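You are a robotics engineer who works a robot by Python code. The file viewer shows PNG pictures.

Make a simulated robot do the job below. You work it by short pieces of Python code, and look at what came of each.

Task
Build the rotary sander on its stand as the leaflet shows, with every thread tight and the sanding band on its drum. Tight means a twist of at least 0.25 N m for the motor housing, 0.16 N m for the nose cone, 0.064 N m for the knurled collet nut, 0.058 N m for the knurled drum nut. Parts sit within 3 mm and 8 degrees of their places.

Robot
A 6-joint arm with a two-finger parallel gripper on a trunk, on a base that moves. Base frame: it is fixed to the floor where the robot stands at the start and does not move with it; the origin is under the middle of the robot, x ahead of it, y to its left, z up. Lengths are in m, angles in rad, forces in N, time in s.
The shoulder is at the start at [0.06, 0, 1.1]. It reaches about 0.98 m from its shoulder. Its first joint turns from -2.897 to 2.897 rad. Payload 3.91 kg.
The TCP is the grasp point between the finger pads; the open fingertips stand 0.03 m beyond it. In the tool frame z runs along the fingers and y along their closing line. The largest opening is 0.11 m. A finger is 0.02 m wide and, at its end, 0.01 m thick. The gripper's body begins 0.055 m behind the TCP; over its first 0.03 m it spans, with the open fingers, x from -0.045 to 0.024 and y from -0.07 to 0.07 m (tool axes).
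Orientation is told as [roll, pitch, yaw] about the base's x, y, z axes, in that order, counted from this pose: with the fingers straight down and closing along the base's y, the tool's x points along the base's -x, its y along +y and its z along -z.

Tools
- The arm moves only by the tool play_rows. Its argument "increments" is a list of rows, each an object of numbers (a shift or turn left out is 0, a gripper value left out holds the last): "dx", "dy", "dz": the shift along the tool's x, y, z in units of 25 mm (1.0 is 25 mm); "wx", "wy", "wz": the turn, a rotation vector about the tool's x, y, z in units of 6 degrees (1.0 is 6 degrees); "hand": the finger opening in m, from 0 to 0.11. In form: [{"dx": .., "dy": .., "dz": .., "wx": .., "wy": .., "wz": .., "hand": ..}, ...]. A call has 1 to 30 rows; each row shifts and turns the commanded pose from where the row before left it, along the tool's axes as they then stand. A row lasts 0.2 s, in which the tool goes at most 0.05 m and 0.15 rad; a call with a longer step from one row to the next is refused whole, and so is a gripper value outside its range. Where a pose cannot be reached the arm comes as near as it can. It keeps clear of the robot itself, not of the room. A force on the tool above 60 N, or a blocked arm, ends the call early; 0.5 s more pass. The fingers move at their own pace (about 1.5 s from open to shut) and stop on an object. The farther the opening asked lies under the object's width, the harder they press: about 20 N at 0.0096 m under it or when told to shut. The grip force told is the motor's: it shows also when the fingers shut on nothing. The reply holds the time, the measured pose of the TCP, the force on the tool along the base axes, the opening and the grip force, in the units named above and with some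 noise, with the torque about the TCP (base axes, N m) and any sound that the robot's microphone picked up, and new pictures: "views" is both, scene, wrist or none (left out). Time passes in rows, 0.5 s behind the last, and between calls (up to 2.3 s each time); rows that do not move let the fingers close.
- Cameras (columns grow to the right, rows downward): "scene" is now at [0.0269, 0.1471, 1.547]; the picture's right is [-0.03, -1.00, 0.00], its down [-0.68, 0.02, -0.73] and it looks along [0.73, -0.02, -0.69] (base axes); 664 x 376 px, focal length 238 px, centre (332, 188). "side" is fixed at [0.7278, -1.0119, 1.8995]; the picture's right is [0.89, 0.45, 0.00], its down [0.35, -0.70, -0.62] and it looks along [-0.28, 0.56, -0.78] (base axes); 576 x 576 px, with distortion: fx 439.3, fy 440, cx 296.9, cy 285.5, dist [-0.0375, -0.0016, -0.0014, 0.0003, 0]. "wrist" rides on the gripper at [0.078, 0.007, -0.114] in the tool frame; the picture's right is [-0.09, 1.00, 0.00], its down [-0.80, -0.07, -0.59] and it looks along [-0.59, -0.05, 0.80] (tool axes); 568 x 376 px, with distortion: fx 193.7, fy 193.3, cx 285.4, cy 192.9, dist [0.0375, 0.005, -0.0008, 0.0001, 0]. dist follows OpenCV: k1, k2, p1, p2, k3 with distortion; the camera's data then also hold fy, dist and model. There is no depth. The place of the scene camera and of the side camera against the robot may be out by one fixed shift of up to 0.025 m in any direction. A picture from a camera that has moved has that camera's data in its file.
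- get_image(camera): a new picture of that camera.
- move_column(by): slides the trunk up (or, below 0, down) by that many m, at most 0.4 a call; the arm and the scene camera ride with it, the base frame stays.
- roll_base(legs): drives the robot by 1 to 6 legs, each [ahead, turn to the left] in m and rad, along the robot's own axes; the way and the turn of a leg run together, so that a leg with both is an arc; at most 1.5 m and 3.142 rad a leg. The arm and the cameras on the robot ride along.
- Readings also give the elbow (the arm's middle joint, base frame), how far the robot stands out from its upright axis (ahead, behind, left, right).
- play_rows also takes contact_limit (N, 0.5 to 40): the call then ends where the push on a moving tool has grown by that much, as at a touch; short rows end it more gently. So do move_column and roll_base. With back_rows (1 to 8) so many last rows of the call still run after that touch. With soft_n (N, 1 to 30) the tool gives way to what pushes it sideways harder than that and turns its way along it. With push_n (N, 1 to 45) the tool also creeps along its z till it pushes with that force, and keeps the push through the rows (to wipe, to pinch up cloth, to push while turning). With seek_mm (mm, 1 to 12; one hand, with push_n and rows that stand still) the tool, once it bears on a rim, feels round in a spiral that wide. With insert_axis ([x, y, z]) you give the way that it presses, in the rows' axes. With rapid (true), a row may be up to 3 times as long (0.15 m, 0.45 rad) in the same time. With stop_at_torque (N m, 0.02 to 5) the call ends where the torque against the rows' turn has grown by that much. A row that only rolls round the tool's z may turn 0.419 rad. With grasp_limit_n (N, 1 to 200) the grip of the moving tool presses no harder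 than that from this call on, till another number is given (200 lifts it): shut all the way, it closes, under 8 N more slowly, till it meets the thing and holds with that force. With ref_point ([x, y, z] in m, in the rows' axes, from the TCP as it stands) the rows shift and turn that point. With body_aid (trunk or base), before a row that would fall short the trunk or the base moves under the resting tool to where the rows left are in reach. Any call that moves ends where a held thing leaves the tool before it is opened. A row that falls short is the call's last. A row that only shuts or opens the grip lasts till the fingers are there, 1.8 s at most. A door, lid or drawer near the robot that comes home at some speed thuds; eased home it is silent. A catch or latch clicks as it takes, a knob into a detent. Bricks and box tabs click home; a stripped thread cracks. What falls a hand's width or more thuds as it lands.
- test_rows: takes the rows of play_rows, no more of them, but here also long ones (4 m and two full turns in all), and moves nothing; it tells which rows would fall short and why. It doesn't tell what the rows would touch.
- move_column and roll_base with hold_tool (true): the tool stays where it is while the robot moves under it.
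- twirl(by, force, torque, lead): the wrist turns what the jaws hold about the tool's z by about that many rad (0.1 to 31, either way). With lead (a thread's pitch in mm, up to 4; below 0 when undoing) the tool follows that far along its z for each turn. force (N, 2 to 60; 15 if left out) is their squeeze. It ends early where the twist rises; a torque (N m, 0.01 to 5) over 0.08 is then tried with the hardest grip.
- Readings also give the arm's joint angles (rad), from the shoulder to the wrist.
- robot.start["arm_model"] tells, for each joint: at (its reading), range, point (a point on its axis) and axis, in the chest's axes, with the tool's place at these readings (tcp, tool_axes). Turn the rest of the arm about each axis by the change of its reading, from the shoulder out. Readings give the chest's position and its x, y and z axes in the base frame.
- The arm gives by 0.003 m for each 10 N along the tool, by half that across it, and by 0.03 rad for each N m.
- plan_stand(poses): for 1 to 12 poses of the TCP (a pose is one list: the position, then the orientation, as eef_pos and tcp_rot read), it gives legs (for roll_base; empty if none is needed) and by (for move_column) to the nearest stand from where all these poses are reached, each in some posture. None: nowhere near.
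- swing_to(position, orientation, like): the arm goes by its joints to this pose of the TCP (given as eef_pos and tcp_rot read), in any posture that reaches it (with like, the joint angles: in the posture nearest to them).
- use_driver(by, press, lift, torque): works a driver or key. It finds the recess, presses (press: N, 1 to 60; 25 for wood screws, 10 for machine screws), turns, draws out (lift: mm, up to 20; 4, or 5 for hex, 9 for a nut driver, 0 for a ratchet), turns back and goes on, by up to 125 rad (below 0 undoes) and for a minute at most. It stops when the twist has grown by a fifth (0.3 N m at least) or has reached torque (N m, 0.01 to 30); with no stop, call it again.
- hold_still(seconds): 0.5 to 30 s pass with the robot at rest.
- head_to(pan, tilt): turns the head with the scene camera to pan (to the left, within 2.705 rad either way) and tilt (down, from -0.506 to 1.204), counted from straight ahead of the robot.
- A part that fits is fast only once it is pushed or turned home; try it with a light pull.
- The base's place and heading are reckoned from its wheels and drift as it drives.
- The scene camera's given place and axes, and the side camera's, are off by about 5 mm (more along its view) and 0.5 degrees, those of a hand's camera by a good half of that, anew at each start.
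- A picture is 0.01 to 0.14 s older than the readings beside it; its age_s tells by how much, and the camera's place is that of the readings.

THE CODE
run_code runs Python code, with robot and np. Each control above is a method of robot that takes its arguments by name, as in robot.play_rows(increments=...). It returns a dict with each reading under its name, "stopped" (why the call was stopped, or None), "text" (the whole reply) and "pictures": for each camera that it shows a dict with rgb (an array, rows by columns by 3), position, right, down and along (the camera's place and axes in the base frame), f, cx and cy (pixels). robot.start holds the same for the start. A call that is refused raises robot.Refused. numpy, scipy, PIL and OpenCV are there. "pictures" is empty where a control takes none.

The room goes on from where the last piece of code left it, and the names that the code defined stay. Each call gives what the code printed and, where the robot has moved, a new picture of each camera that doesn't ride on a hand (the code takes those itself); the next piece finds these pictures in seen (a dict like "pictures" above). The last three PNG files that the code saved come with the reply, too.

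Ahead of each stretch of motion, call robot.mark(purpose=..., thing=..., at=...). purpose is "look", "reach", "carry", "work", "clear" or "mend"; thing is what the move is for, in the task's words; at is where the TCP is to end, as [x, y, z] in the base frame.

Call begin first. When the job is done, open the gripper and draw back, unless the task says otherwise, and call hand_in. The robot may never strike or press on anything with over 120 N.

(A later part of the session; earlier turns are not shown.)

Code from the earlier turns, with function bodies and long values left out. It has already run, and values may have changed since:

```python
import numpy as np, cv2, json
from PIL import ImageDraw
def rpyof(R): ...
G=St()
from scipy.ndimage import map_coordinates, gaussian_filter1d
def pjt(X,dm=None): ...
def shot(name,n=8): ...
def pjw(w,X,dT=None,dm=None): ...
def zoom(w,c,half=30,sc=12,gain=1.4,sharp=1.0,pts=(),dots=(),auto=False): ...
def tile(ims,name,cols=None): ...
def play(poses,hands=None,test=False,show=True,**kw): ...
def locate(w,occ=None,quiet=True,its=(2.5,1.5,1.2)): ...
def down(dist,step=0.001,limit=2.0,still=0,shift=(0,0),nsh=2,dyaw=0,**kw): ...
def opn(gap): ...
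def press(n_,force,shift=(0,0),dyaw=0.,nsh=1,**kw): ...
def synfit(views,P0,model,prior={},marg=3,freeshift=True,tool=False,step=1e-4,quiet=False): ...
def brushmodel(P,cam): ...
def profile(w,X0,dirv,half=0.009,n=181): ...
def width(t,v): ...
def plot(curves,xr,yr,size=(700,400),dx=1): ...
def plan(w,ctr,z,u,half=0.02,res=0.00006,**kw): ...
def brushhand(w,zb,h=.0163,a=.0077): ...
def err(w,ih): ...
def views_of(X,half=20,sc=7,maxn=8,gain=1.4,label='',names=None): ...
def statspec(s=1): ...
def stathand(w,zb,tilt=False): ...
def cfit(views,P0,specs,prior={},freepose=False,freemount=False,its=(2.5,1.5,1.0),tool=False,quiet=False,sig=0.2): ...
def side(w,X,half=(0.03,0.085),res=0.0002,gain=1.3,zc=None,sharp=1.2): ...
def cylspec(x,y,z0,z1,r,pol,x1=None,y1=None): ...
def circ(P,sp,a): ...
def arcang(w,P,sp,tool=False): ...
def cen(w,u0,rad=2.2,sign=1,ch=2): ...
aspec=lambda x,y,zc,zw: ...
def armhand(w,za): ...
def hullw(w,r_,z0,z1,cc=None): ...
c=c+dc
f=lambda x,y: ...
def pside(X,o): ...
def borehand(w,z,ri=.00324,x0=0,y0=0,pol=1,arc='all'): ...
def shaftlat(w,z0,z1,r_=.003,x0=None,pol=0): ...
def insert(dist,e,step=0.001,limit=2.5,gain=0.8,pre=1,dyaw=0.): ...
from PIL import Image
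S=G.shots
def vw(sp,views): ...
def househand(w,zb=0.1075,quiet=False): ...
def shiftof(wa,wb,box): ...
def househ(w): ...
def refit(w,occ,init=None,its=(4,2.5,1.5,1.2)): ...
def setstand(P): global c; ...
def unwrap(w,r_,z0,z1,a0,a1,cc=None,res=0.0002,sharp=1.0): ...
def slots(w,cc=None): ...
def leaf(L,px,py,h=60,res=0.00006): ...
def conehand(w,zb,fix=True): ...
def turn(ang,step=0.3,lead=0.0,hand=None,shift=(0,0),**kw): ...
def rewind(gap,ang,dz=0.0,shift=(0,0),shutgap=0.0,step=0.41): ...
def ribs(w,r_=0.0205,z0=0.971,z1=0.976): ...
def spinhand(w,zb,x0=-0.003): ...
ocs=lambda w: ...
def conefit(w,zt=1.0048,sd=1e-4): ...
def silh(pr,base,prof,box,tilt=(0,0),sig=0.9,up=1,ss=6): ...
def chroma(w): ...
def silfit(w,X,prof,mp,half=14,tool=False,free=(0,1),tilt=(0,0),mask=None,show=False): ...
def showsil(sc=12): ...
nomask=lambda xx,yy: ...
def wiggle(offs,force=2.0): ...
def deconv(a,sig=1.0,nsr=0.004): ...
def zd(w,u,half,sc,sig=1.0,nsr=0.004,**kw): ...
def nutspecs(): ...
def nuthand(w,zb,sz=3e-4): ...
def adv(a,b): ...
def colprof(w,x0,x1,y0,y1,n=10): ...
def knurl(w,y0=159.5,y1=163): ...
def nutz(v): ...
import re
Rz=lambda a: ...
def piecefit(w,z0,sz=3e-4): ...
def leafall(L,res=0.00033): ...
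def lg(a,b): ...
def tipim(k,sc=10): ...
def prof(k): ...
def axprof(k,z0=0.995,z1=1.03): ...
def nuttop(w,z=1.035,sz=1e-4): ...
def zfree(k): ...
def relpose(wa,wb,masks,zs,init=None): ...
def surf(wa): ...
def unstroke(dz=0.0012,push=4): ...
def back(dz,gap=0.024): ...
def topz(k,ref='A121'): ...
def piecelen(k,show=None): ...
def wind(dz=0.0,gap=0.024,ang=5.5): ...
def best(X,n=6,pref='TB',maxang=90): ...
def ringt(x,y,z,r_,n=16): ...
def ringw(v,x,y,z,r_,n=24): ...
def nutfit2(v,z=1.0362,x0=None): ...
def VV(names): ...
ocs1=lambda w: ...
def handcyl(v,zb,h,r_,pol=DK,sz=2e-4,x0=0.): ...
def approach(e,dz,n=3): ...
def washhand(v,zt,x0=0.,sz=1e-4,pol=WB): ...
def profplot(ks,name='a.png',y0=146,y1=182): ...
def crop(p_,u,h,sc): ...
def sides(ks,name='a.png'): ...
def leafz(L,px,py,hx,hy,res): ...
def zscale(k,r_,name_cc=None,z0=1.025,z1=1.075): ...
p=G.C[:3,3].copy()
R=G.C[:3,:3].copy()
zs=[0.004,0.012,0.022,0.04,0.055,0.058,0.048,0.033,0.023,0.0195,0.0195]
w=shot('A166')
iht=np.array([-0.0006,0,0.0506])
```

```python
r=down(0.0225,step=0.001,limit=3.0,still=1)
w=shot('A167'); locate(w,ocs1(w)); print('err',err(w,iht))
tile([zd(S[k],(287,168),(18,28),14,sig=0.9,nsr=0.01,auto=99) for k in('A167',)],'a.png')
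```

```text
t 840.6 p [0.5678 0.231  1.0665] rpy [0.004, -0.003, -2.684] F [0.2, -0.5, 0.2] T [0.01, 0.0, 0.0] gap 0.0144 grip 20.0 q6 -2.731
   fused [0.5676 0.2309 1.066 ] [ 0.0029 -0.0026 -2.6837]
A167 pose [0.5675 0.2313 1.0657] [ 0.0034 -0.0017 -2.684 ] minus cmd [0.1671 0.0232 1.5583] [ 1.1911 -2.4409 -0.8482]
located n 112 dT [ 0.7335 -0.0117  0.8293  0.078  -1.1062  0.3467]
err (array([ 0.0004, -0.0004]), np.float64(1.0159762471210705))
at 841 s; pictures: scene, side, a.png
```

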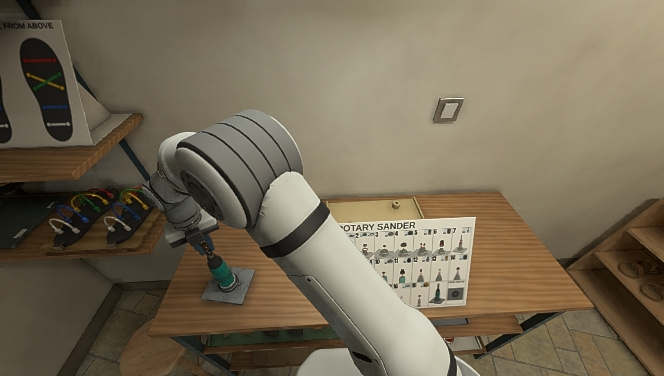

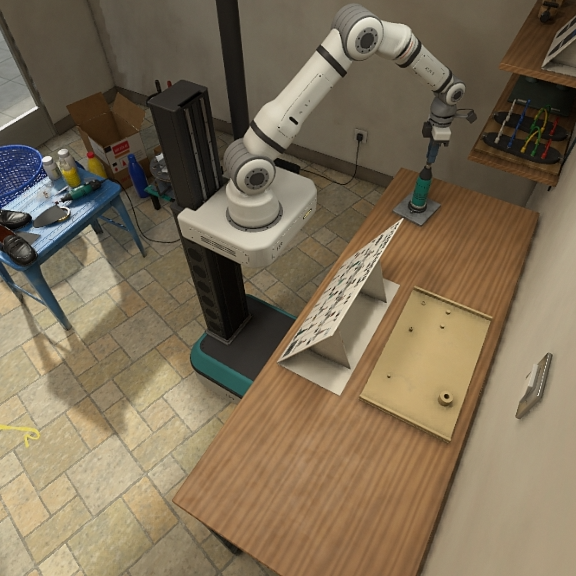

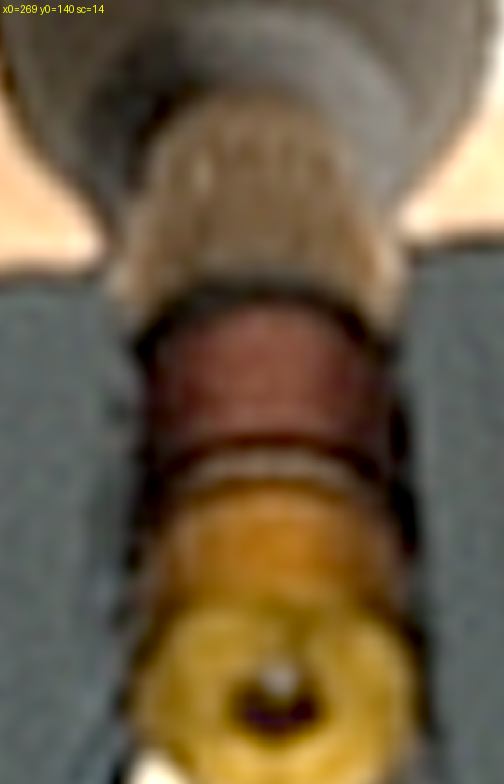

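```python
r=press(7,7)
```

```text
t 842.2 p [0.5676 0.2311 1.0663] rpy [0.001, 0.002, -2.684] F [0.25, -0.01, 6.05] T [0.02, -0.04, 0.01] gap 0.0144 grip 20.0 q6 -2.73
   >> heard: snap
   fused [0.5675 0.231  1.0661] [ 0.0009  0.0014 -2.6843]
at 842 s; pictures: scene, side
```

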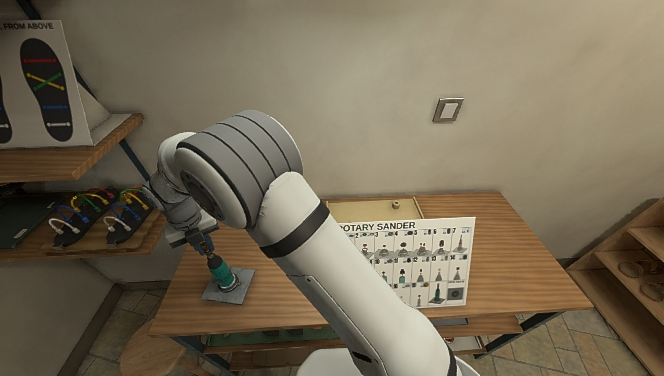

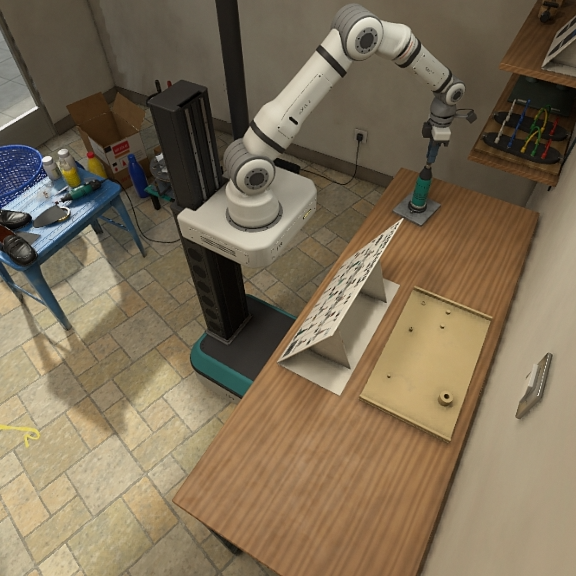

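```python
w=shot('A168'); locate(w,ocs1(w)); print('err',err(w,iht))
tile([zd(S[k],(287,168),(18,28),14,sig=0.9,nsr=0.01,auto=99) for k in('A167','A168')],'a.png')
tile([zscale(k,0.0074) for k in('A155','A160','A167','A168')],'b.png')
```

```text
A168 pose [0.5675 0.2316 1.0658] [ 0.0014  0.0018 -2.6842] minus cmd [0.1987 0.2747 1.4328] [ 4.5028 -4.7361 -1.0022]
located n 113 dT [ 0.6036 -0.1946  0.837  -0.2904 -0.8997  0.3687]
err (array([ 0.0004, -0.0002]), np.float64(1.0159906868972612))
at 842 s; pictures: a.png, b.png
```

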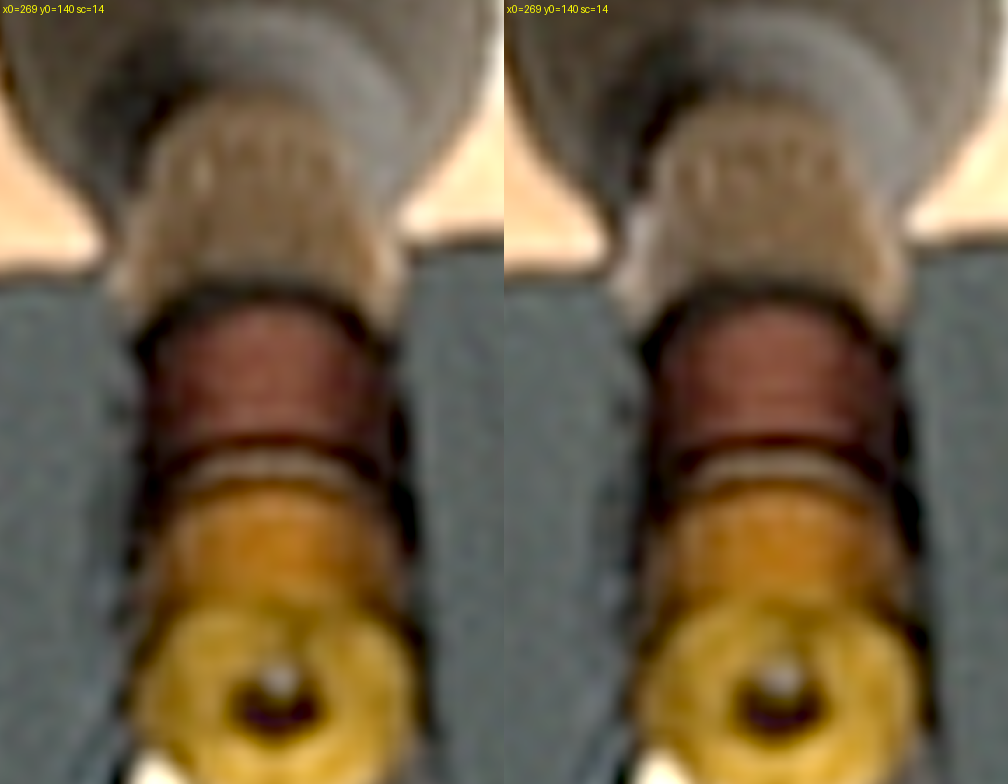

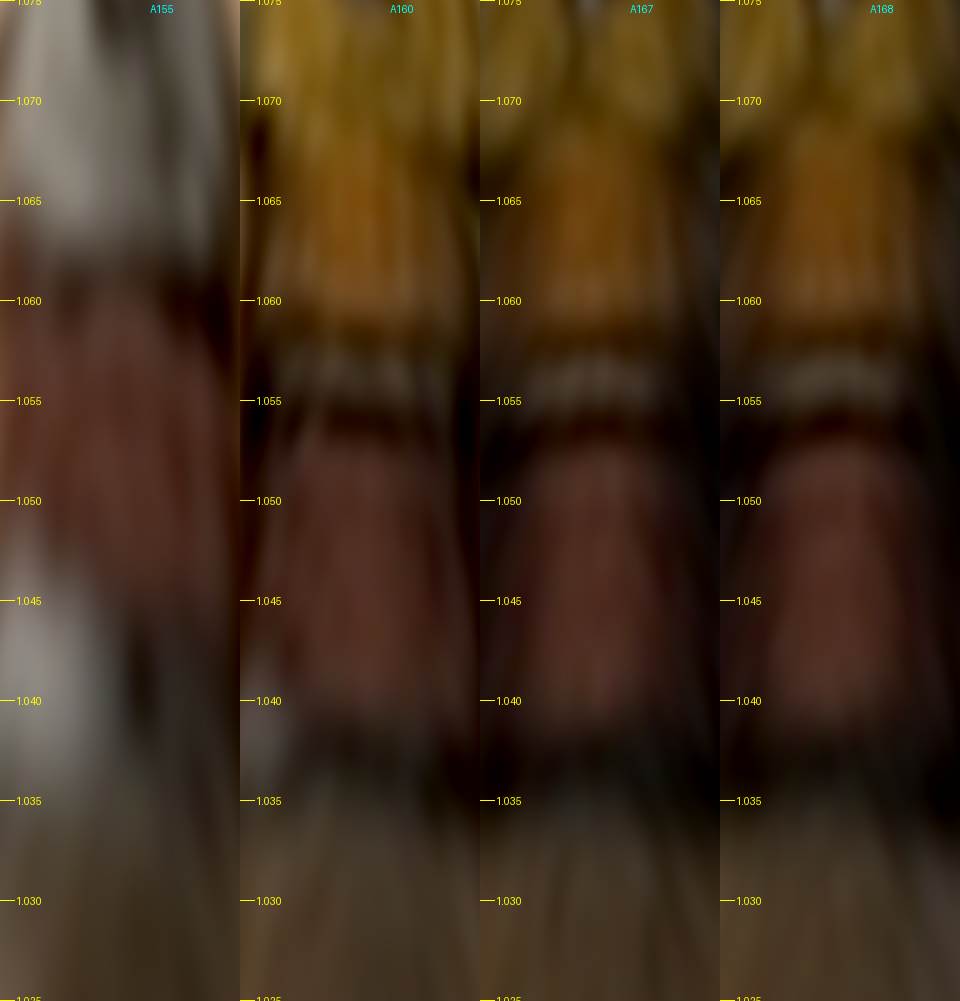

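```python
p=G.C[:3,3].copy(); R=G.C[:3,:3].copy()
r=play([(p+[0,0,z],R) for z in(0.002,0.0035,0.0045,0.0045,0.0045,0.0045,0.0045,0.0045)])
w=shot('A169'); locate(w,ocs1(w)); print('err',err(w,iht))
tile([zd(S[k],(287,163),(18,28),14,sig=0.9,nsr=0.01,auto=99) for k in('A168','A169')],'a.png')
```

```text
t 843.9 p [0.5676 0.2314 1.069 ] rpy [0.001, 0.0, -2.684] F [-0.19, 0.33, 4.02] T [0.03, 0.03, 0.01] gap 0.0144 grip 20.4 q6 -2.733
   fused [0.5673 0.2312 1.0686] [ 0.001  -0.0008 -2.6829]
A169 pose [0.5672 0.2312 1.0682] [ 0.0014 -0.0005 -2.6831] minus cmd [-0.1007 -0.094  -0.6219] [ 3.5545 -2.6277  0.1332]
located n 113 dT [ 0.964   0.1642  1.1197  0.3049 -1.5041  0.1977]
err (array([ 0.0004, -0.0002]), np.float64(1.0187195109127223))
at 844 s; pictures: scene, side, a.png
```

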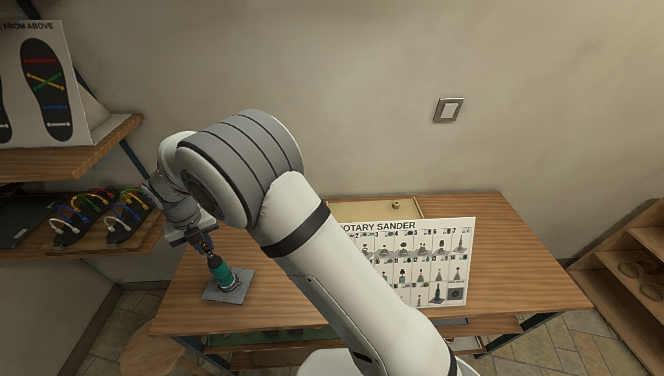

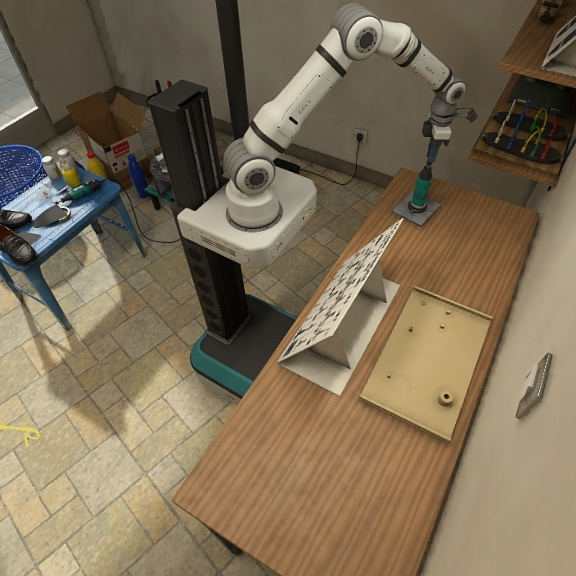

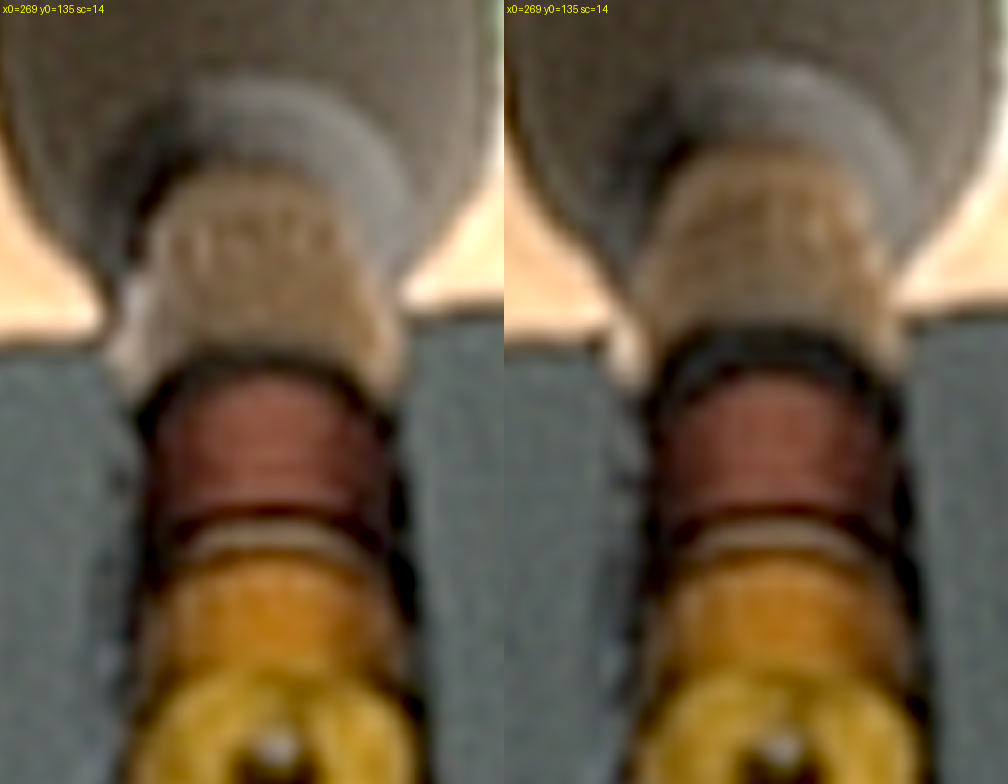

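```python
n=len(G.log); lg(n-14,n)
print(G.r['text'])
print(G.C)
```

```text
286 [0.5687 0.2306 1.1031] -2.684 time: 813.5 | wrist_force: [1.1, -0.4, -0.4] | ft_torque: [0.0, -0.01, -0.03] | finger_gap: 0.0134
287 [0.5682 0.2317 1.0927] -2.684 time: 817.8 | wrist_force: [0.4, 0.1, 1.3] | ft_torque: [0.0, -0.01, -0.02] | finger_gap: 0.0134 | heard: pop | stopped in row 17: the force on the tool changed by as much as was asked; the commanded pose now lies on the row's line, as far along as the tool got
288 [0.5678 0.2316 1.0988] -2.684 time: 819.9 | wrist_force: [0.3, 1.0, -0.3] | mean force: [0.28, -0.48, -0.31] | ft_torque: [-0.03, -0.03, -0.01] | finger_gap: 0.0134
289 [0.5682 0.2321 1.093 ] -2.684 time: 822.0 | wrist_force: [0.1, 0.5, 1.0] | ft_torque: [0.02, 0.0, 0.01] | finger_gap: 0.0134 | stopped in row 7: the force on the tool changed by as much as was asked; the commanded pose now lies on the row's line, as far along as the tool got
290 [0.5676 0.2308 1.0675] -2.684 time: 823.8 | wrist_force: [0.2, 0.5, 0.6] | ft_torque: [0.01, -0.02, -0.03] | finger_gap: 0.0252
291 [0.5673 0.2313 1.0665] -2.684 time: 824.6 | wrist_force: [1.0, -0.6, 0.2] | ft_torque: [0.02, 0.0, 0.0] | finger_gap: 0.0144
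292 [0.567  0.2316 1.0745] -2.684 time: 826.3 | wrist_force: [-0.4, 0.5, -0.8] | ft_torque: [-0.02, 0.02, 0.0] | finger_gap: 0.0144
293 [0.5673 0.2311 1.0668] -2.684 time: 828.8 | wrist_force: [0.3, 0.4, -0.4] | ft_torque: [0.02, 0.03, 0.02] | finger_gap: 0.0144
294 [0.5675 0.231  1.0835] -2.684 time: 829.9 | wrist_force: [0.3, 0.2, 0.2] | ft_torque: [-0.05, 0.03, -0.03] | finger_gap: 0.0144
295 [0.5671 0.2312 1.07  ] -2.684 time: 833.3 | wrist_force: [0.2, 0.2, -0.5] | ft_torque: [0.0, 0.01, 0.0] | finger_gap: 0.0144
296 [0.5677 0.2315 1.0894] -2.684 time: 835.6 | wrist_force: [0.9, 1.0, -0.7] | ft_torque: [-0.02, 0.04, 0.0] | finger_gap: 0.0144
297 [0.5676 0.2309 1.066 ] -2.684 time: 840.6 | wrist_force: [0.2, -0.5, 0.2] | ft_torque: [0.01, 0.0, 0.0] | finger_gap: 0.0144
298 [0.5675 0.231  1.0661] -2.684 time: 842.2 | wrist_force: [-0.5, -0.1, 6.1] | mean force: [0.25, -0.01, 6.05] | ft_torque: [0.02, -0.04, 0.01] | finger_gap: 0.0144 | heard: snap
299 [0.5673 0.2312 1.0686] -2.683 time: 843.9 | wrist_force: [0.1, -0.8, 4.5] | mean force: [-0.19, 0.33, 4.02] | ft_torque: [0.03, 0.03, 0.01] | finger_gap: 0.0144
time: 843.9
eef_pos: [0.5676, 0.2314, 1.069]
tcp_rot: [0.001, 0.0, -2.684]
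wrist_force: [0.1, -0.8, 4.5]
mean force: [-0.19, 0.33, 4.02]
ft_torque: [0.03, 0.03, 0.01]
finger_gap: 0.0144
grip_force: 20.4
joint angles: [-0.941, 0.688, 0.0, 1.543, -0.002, 0.913, -2.733]
elbow: [0.366, -0.0073, 1.4721]
joints allow a turn about the tool's z of: [5.76, -0.175]
trunk travel left (down, up): [-0.61, 0.0]
robot x, y, heading: [0.1195, -0.2194, -0.075]
stands out: [0.51, 0.26, 0.544, 0.263]
chest position: [0.1188, -0.2204, 1.1852]
chest axes: [[0.9973, -0.0741, 0.0001], [0.0741, 0.9973, 0.0001], [-0.0001, -0.0001, 1.0]]
head pan, tilt: [-0.028, 0.754]
[[ 0.8968  0.4425 -0.0025  0.5673]
 [ 0.4425 -0.8967 -0.005   0.2313]
 [-0.0045  0.0034 -1.      1.0688]
 [ 0.      0.      0.      1.    ]]
at 844 s; pictures: none, as the robot has not moved
```

```python
robot.mark(purpose="mend",thing="mandrel",at=[0.5673,0.2313,1.072])
r=down(-0.002,step=0.001,limit=10,still=4)
```

```text
t 845.3 p [0.5676 0.2309 1.0691] rpy [0.001, 0.0, -2.684] F [-0.19, 1.65, 1.05] T [0.1, 0.03, 0.01] gap 0.0144 grip 19.4 q6 -2.733
   fused [0.5678 0.2304 1.0688] [ 0.0011 -0.0009 -2.6841]
at 845 s; pictures: scene, side
```

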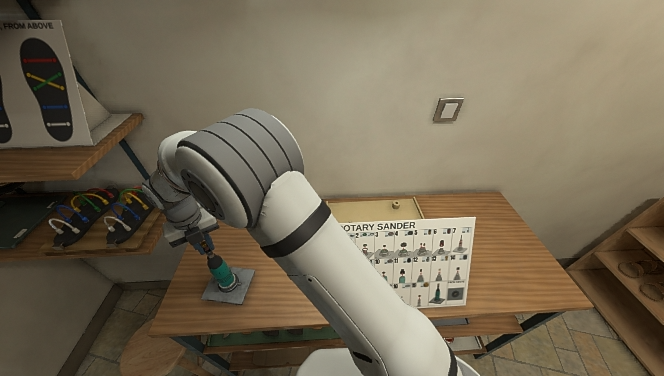

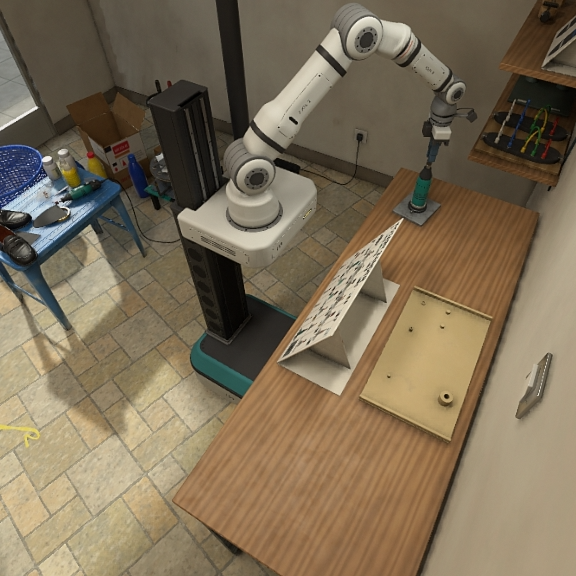

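```python
print(G.r['text'])
w=shot('A170')
print([k for k in S.keys()][-20:])
ks=[k for k in ['A163','A164','A165','A166','A167','A168','A169','A170'] if k in S]
tile([zscale(k,0.0074) for k in ks[-6:]],'a.png')
zoom(w,(284,215),half=(70,60),sc=7).save('b.png')
```

```text
time: 845.3
eef_pos: [0.5676, 0.2309, 1.0691]
tcp_rot: [0.001, 0.0, -2.684]
wrist_force: [0.1, 2.2, 1.3]
mean force: [-0.19, 1.65, 1.05]
ft_torque: [0.1, 0.03, 0.01]
finger_gap: 0.0144
grip_force: 19.4
joint angles: [-0.939, 0.686, 0.0, 1.545, -0.002, 0.913, -2.733]
elbow: [0.3627, -0.01, 1.4697]
joints allow a turn about the tool's z of: [5.76, -0.175]
trunk travel left (down, up): [-0.61, 0.0]
robot x, y, heading: [0.1195, -0.2194, -0.075]
stands out: [0.51, 0.26, 0.543, 0.263]
chest position: [0.119, -0.2201, 1.1852]
chest axes: [[0.9973, -0.0741, 0.0], [0.0741, 0.9973, -0.0002], [0.0, 0.0002, 1.0]]
head pan, tilt: [-0.028, 0.754]
A170 pose [0.5676 0.2305 1.0684] [ 0.0014 -0.0007 -2.684 ] minus cmd [ 0.2253 -0.7993 -2.3817] [ 3.4339 -2.4434 -0.8197]
['A153', 'A154', 'B52', 'B53', 'A155', 'A156', 'A157', 'A158', 'A159', 'A160', 'A161', 'A162', 'A163', 'A164', 'A165', 'A166', 'A167', 'A168', 'A169', 'A170']
at 845 s; pictures: a.png, b.png
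```

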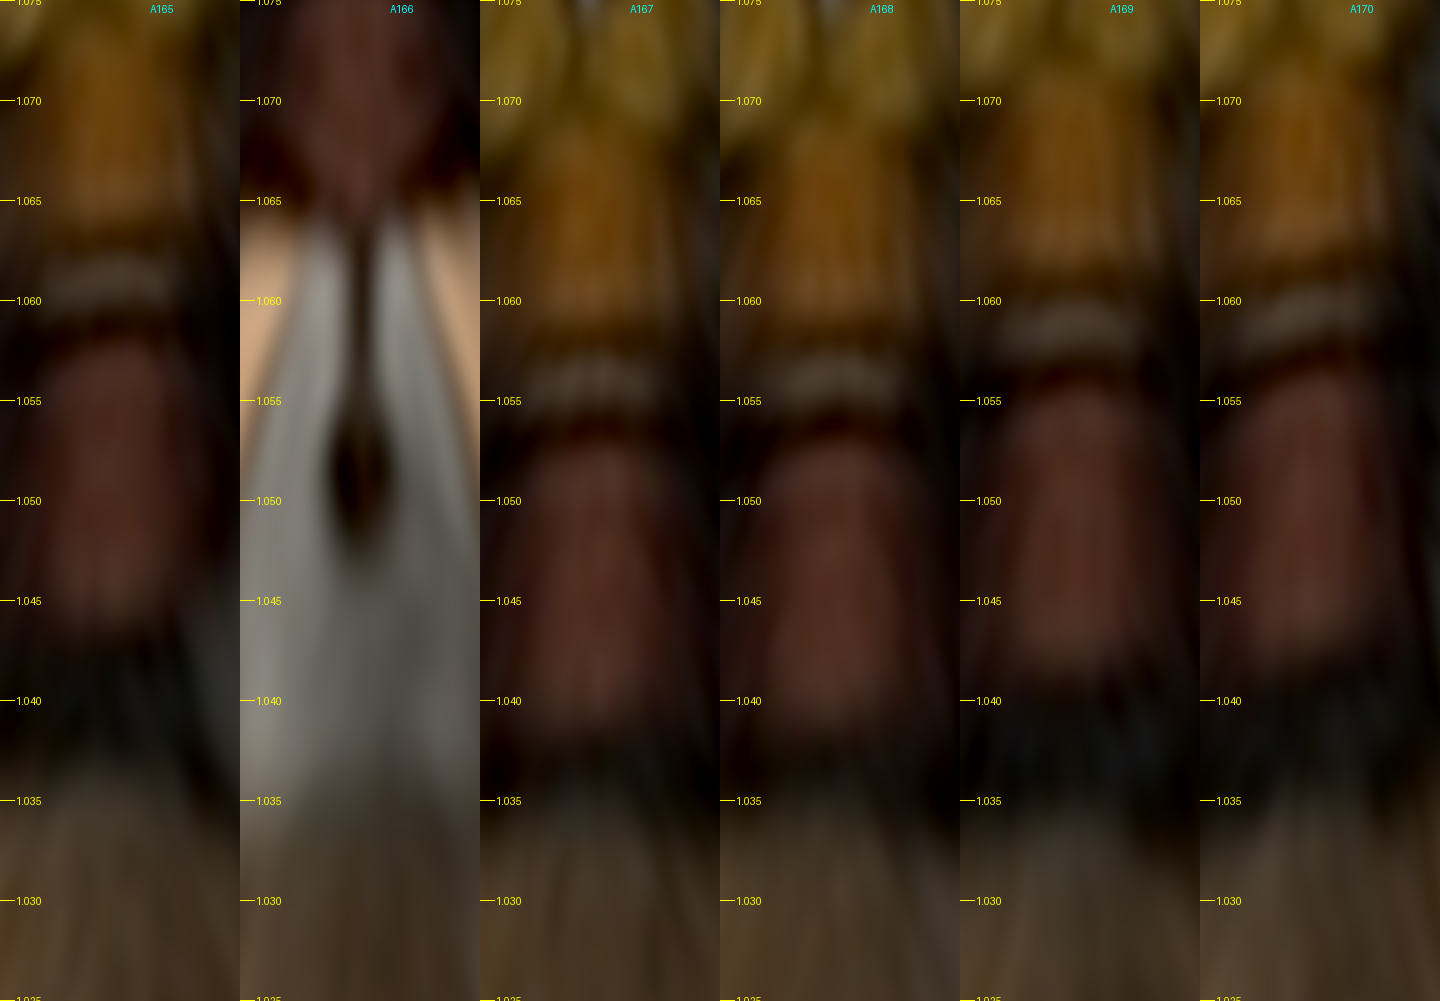

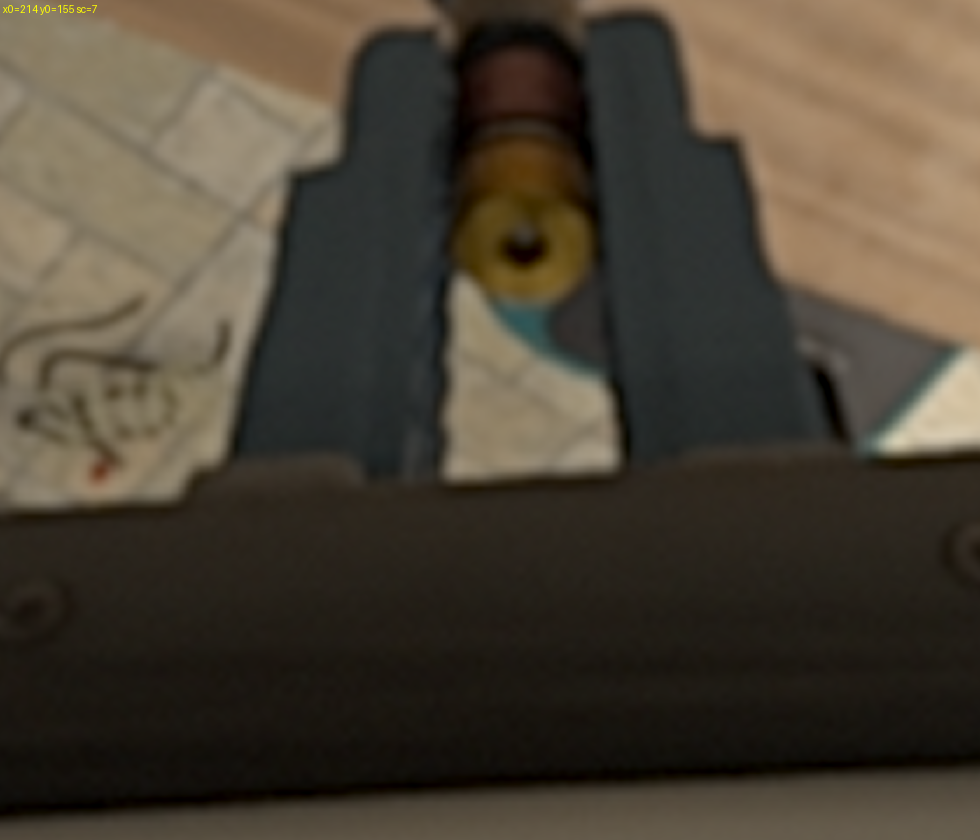

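```python
for k in ['A150','A151','A152','A153','A154','A155','A156','A157','A158','A159','A160','A161','A162','A163','A164','A165','A167','A168','A169','A170']:
    print(k,S[k]['T'][0],round(rpyof(S[k]['T'][1])[2],3), re.search(r'time: ([\d.]+)',S[k].get('text','time: 0')).group(1))
tile([zscale(k,0.0074) for k in ['A153','A154','A158','A160','A169','A170']],'a.png')
```

```text
A150 [0.5677 0.2316 1.0985] -0.077 794.2
A151 [0.5669 0.232  1.0982] -0.076 795.4
A152 [0.5658 0.2322 1.0998] -0.077 796.0
A153 [0.567  0.2318 1.0891] -0.077 799.5
A154 [0.5665 0.2323 1.1078] -0.077 800.9
A155 [0.5664 0.2315 1.1124] -2.683 812.6
A156 [0.5694 0.231  1.1041] -2.684 813.5
A157 [0.5688 0.2318 1.094 ] -2.684 817.8
A158 [0.5687 0.2316 1.0996] -2.684 819.9
A159 [0.5684 0.2322 1.0939] -2.684 822.0
A160 [0.5684 0.2309 1.0684] -2.683 823.8
A161 [0.5679 0.2312 1.0669] -2.684 824.6
A162 [0.5676 0.2315 1.0754] -2.683 826.3
A163 [0.5681 0.2309 1.0673] -2.684 828.8
A164 [0.5681 0.231  1.0843] -2.684 829.9
A165 [0.5678 0.2312 1.0708] -2.684 833.3
A167 [0.5682 0.2313 1.0666] -2.684 840.6
A168 [0.5681 0.2314 1.0666] -2.684 842.2
A169 [0.5682 0.2314 1.0693] -2.683 843.9
A170 [0.5676 0.2305 1.0684] -2.684 845.3
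at 845 s; pictures: a.png
```

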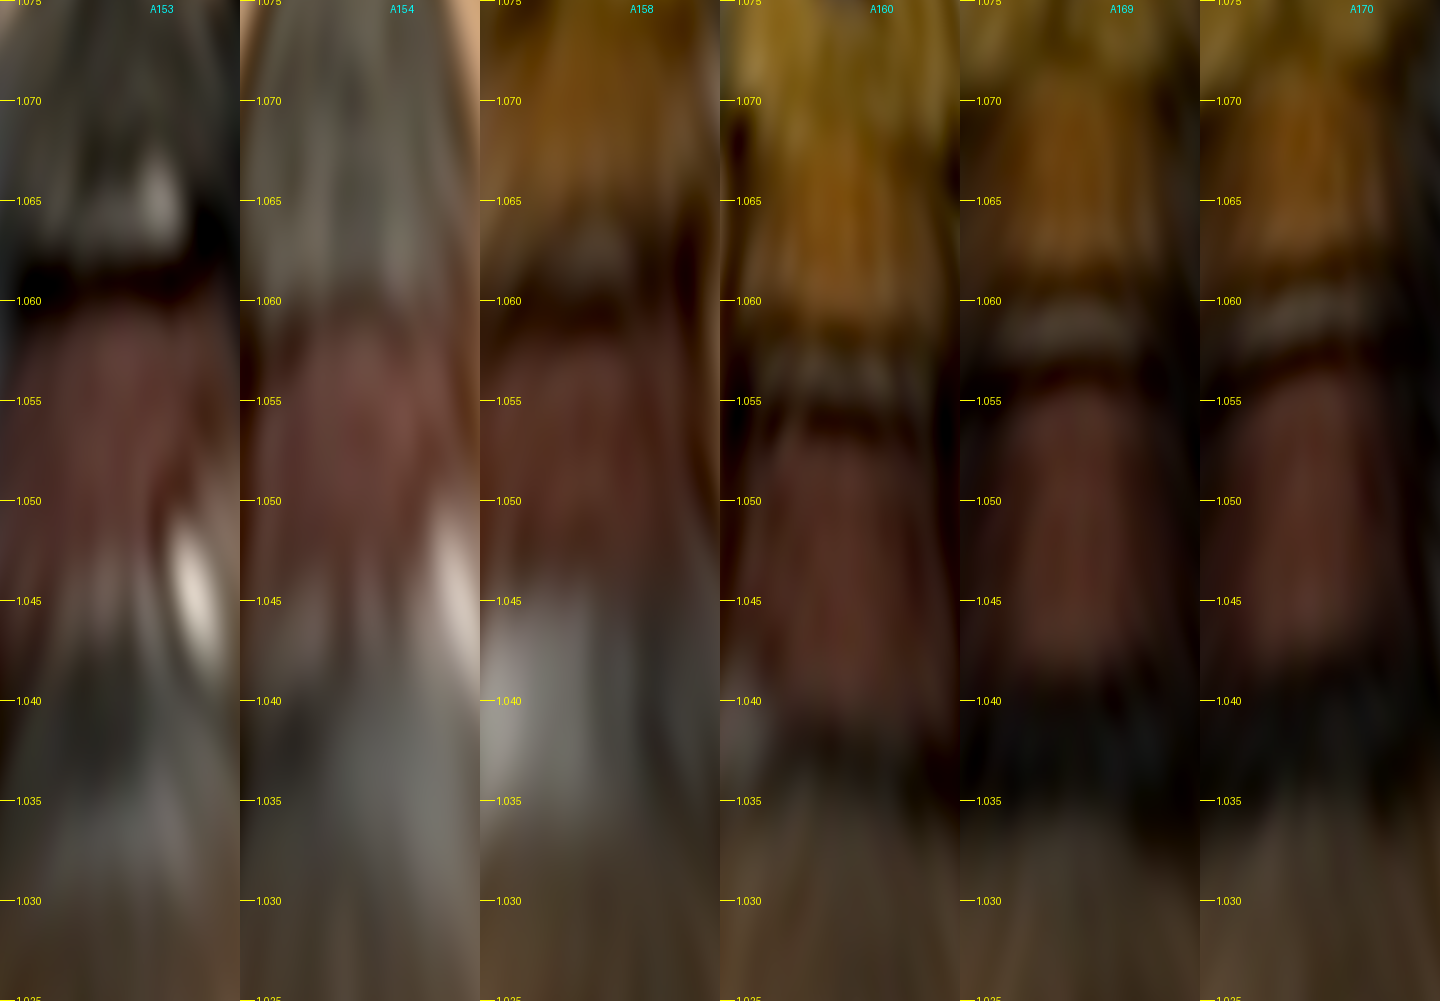

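```python
robot.mark(purpose="reach",thing="knurled drum nut",at=[0.5673,0.2313,1.094])
r=opn(0.024)
w=shot('A171')
p=G.C[:3,3].copy(); R=G.C[:3,:3].copy()
ps=[(p+[0,0,d],R) for d in (0.004,0.012,0.020,0.024,0.024)]
r=play(ps)
w=shot('A172')
tile([zscale(k,0.0074) for k in ['A153','A158','A160','A170','A171','A172']],'a.png')
zoom(w,(284,190),half=(70,60),sc=7).save('b.png')
```

```text
t 846.1 p [0.5677 0.2309 1.0688] rpy [0.001, 0.0, -2.684] F [-0.28, 0.57, 0.24] T [0.01, 0.01, 0.0] gap 0.0238 grip 0.0 q6 -2.733
   fused [0.5679 0.2303 1.0687] [ 0.0011 -0.001  -2.6841]
A171 pose [0.5677 0.2305 1.0683] [ 0.0013 -0.0008 -2.684 ] minus cmd [ 0.3137 -0.844  -2.5331] [ 3.4393 -2.3497 -0.8419]
t 847.2 p [0.5671 0.2307 1.0919] rpy [0.001, 0.0, -2.684] F [-0.9, -0.5, 0.5] T [0.0, -0.01, 0.01] gap 0.0238 grip 0.0 q6 -2.733
   fused [0.5672 0.2309 1.0926] [ 0.0003  0.0008 -2.683 ]
A172 pose [0.5671 0.2311 1.0924] [ 0.0006  0.0009 -2.6832] minus cmd [-0.2509 -0.226  -2.4133] [ 4.8401 -3.5526  0.0275]
at 847 s; pictures: scene, side, a.png, b.png
```

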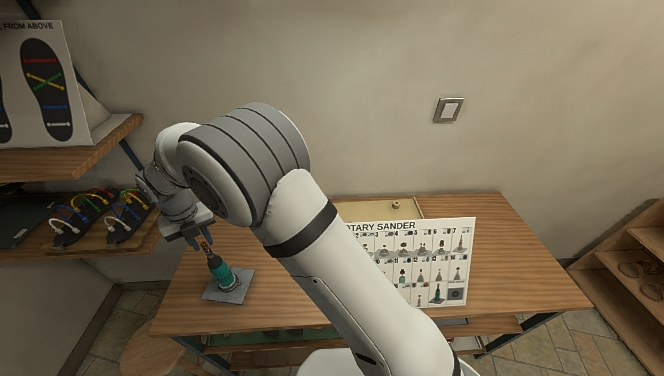

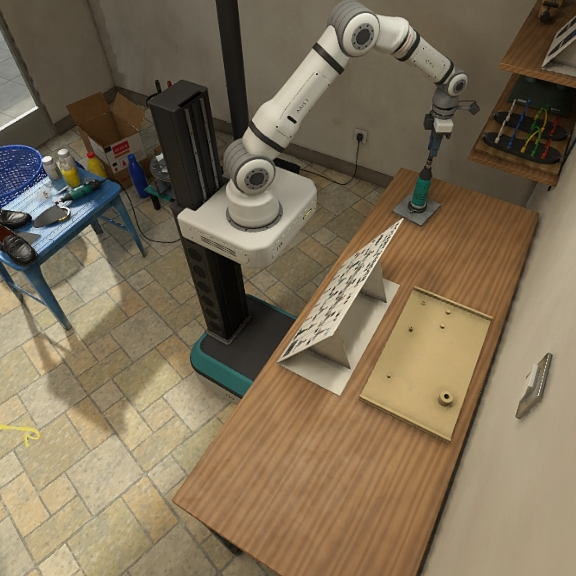

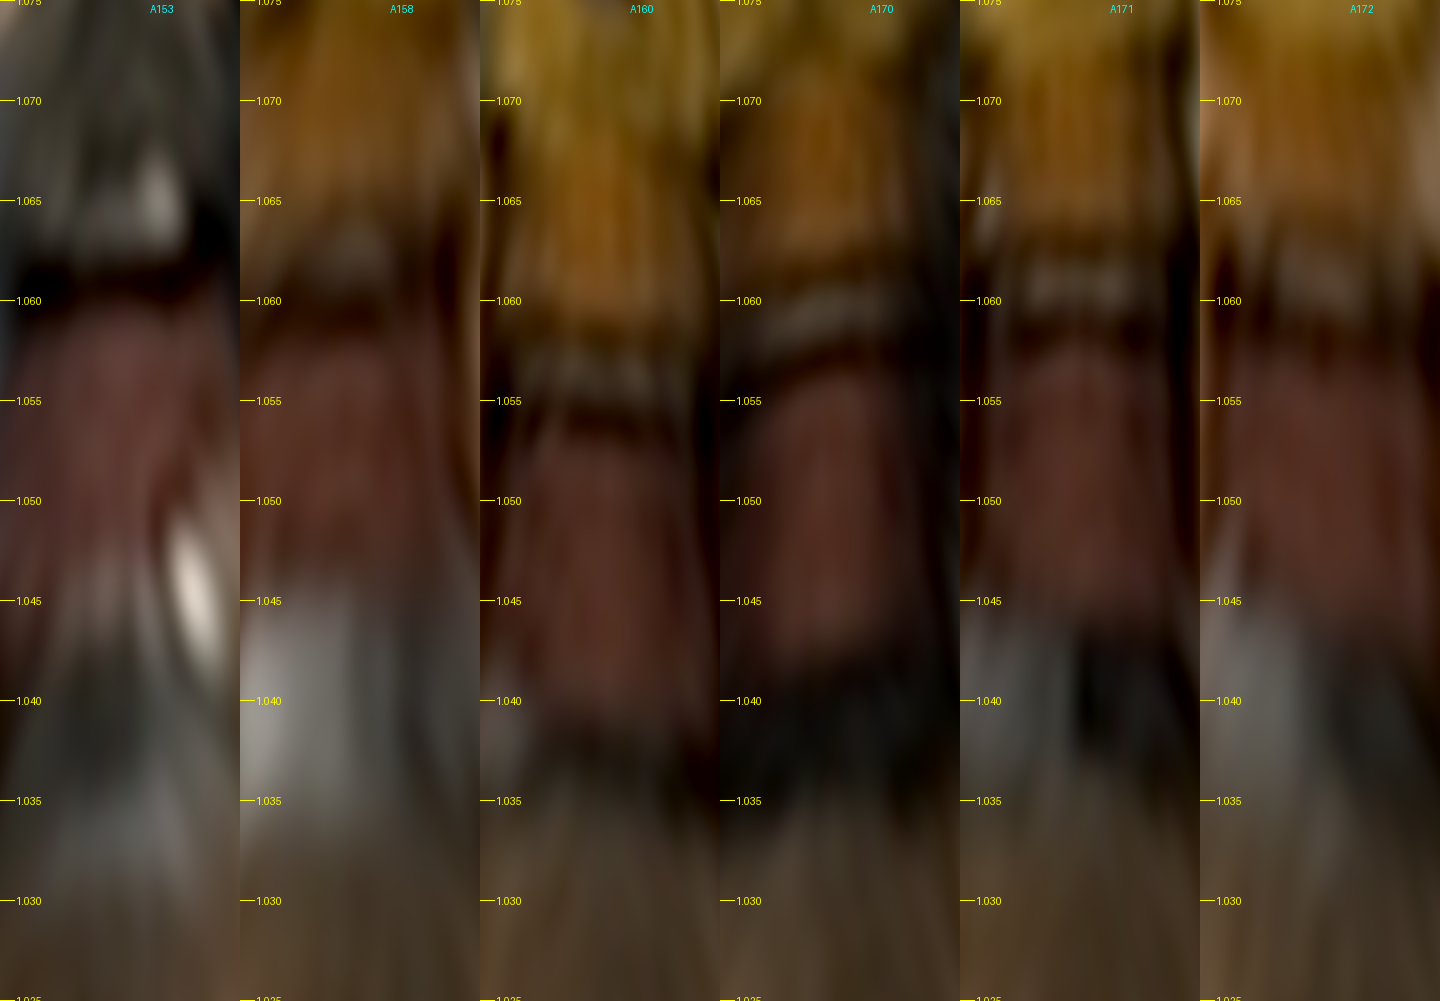

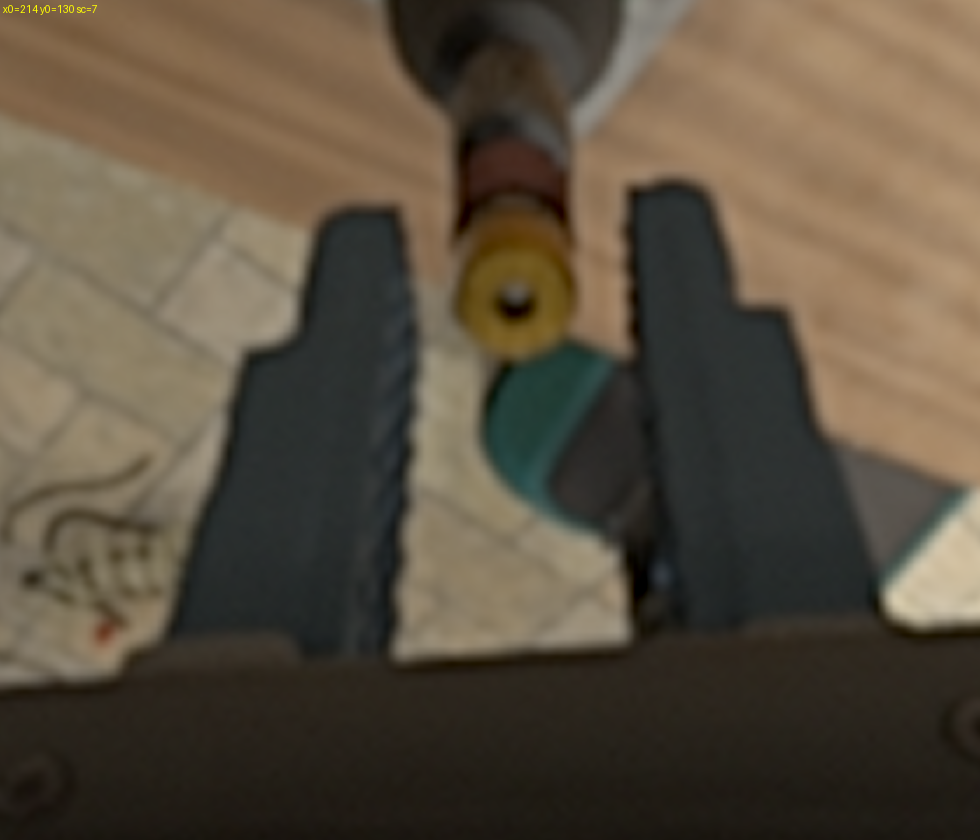

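```python
G.C[2,3]-=0.0024
w=S['A172']
locate(w,ocs1(w)); print(w['T'][0], 'err', err(w,(0,0,0.021)))
# nut top in tool frame
for z in (0.018,0.0195,0.021):
    print(z, pjt(np.array([[0,0,z]])))
P=cfit([w],dict(x=0,y=0,z=0.020,ri=0.007),[('x','y','z','ri','all',-1)],prior=dict(z=0,ri=4e-4),tool=True,its=(2.5,1.5,1.2))
Pb=borehand(w,0.020,ri=0.0023)
im=zd(w,(287,170),22,20,dots=ringt(P['x'],P['y'],P['z'],P['ri'],32)+ringt(Pb['x'],Pb['y'],Pb['z'],Pb['ri'],12),pts=ringt(0,0,0.02,0.007,32)+ringt(0,0,0.02,0,1)); im.save('a.png')
```

```text
located n 112 dT [ 0.4124 -0.2313  0.929  -0.4663 -0.6936  0.1726]
[0.5675 0.2309 1.0933] err (array([ 0.0002, -0.0004]), np.float64(1.07233791991186))
0.018 [[287.7021 175.0446]]
0.0195 [[287.6826 174.0452]]
0.021 [[287.6634 173.0615]]
fit n 25 mad px 0.295 x=0.48(0.09) y=-0.67(0.20) ri=6.67(0.09)
fit n 12 mad px 0.112 x=0.55(0.15) y=-0.35(0.11) ri=2.47(0.09)
at 847 s; pictures: a.png
```

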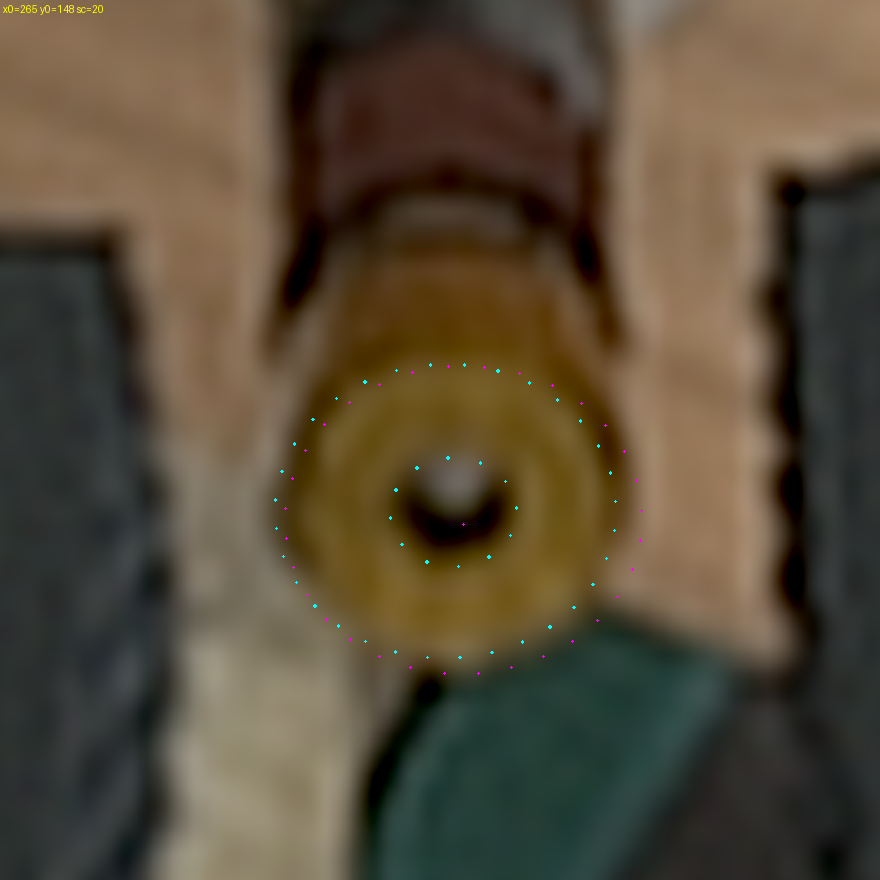

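```python
robot.mark(purpose="work",thing="knurled drum nut",at=[0.5672,0.2314,1.094])
p=G.C[:3,3]+[-0.0002,0.0004,0.002]; R=G.C[:3,:3].copy()
r=play([(p,R),(p,R)],[None,0.0])
w=shot('A173')
r=turn(5.5,step=0.3,push_n=2.5,stop_at_torque=0.15)
w=shot('A174')
tile([zscale(k,0.0074) for k in ['A172','A173','A174']],'a.png')
tile([zd(S[k],(287,165),(22,30),12) for k in ['A172','A173','A174']],'b.png')
```

```text
t 848.1 p [0.5685 0.2301 1.095 ] rpy [0.001, 0.0, -2.684] F [-0.4, -0.7, -0.2] T [0.0, -0.04, -0.02] gap 0.0133 grip 20.0 q6 -2.733
   fused [0.5677 0.2306 1.0945] [ 0.0009 -0.0004 -2.683 ]
A173 pose [0.5676 0.2308 1.0944] [ 0.0015 -0.0006 -2.6832] minus cmd [ 0.4817 -0.9082  0.0188] [ 3.3881 -2.6321  0.0339]
t 852.4 p [0.5668 0.2315 1.0926] rpy [-0.002, -0.004, -1.906] F [-1.0, -0.3, 3.0] T [-0.01, 0.01, -0.02] gap 0.0133 grip 19.7 q6 2.773
   fused [0.567  0.2315 1.0931] [-0.002  -0.0028 -1.9061]
A174 pose [0.5671 0.2318 1.0931] [-0.0016 -0.0029 -1.9064] minus cmd [-0.0003  0.0734  0.0227] [ 2.7943 -0.0213 -6.4007]
at 852 s; pictures: scene, side, a.png, b.png
```

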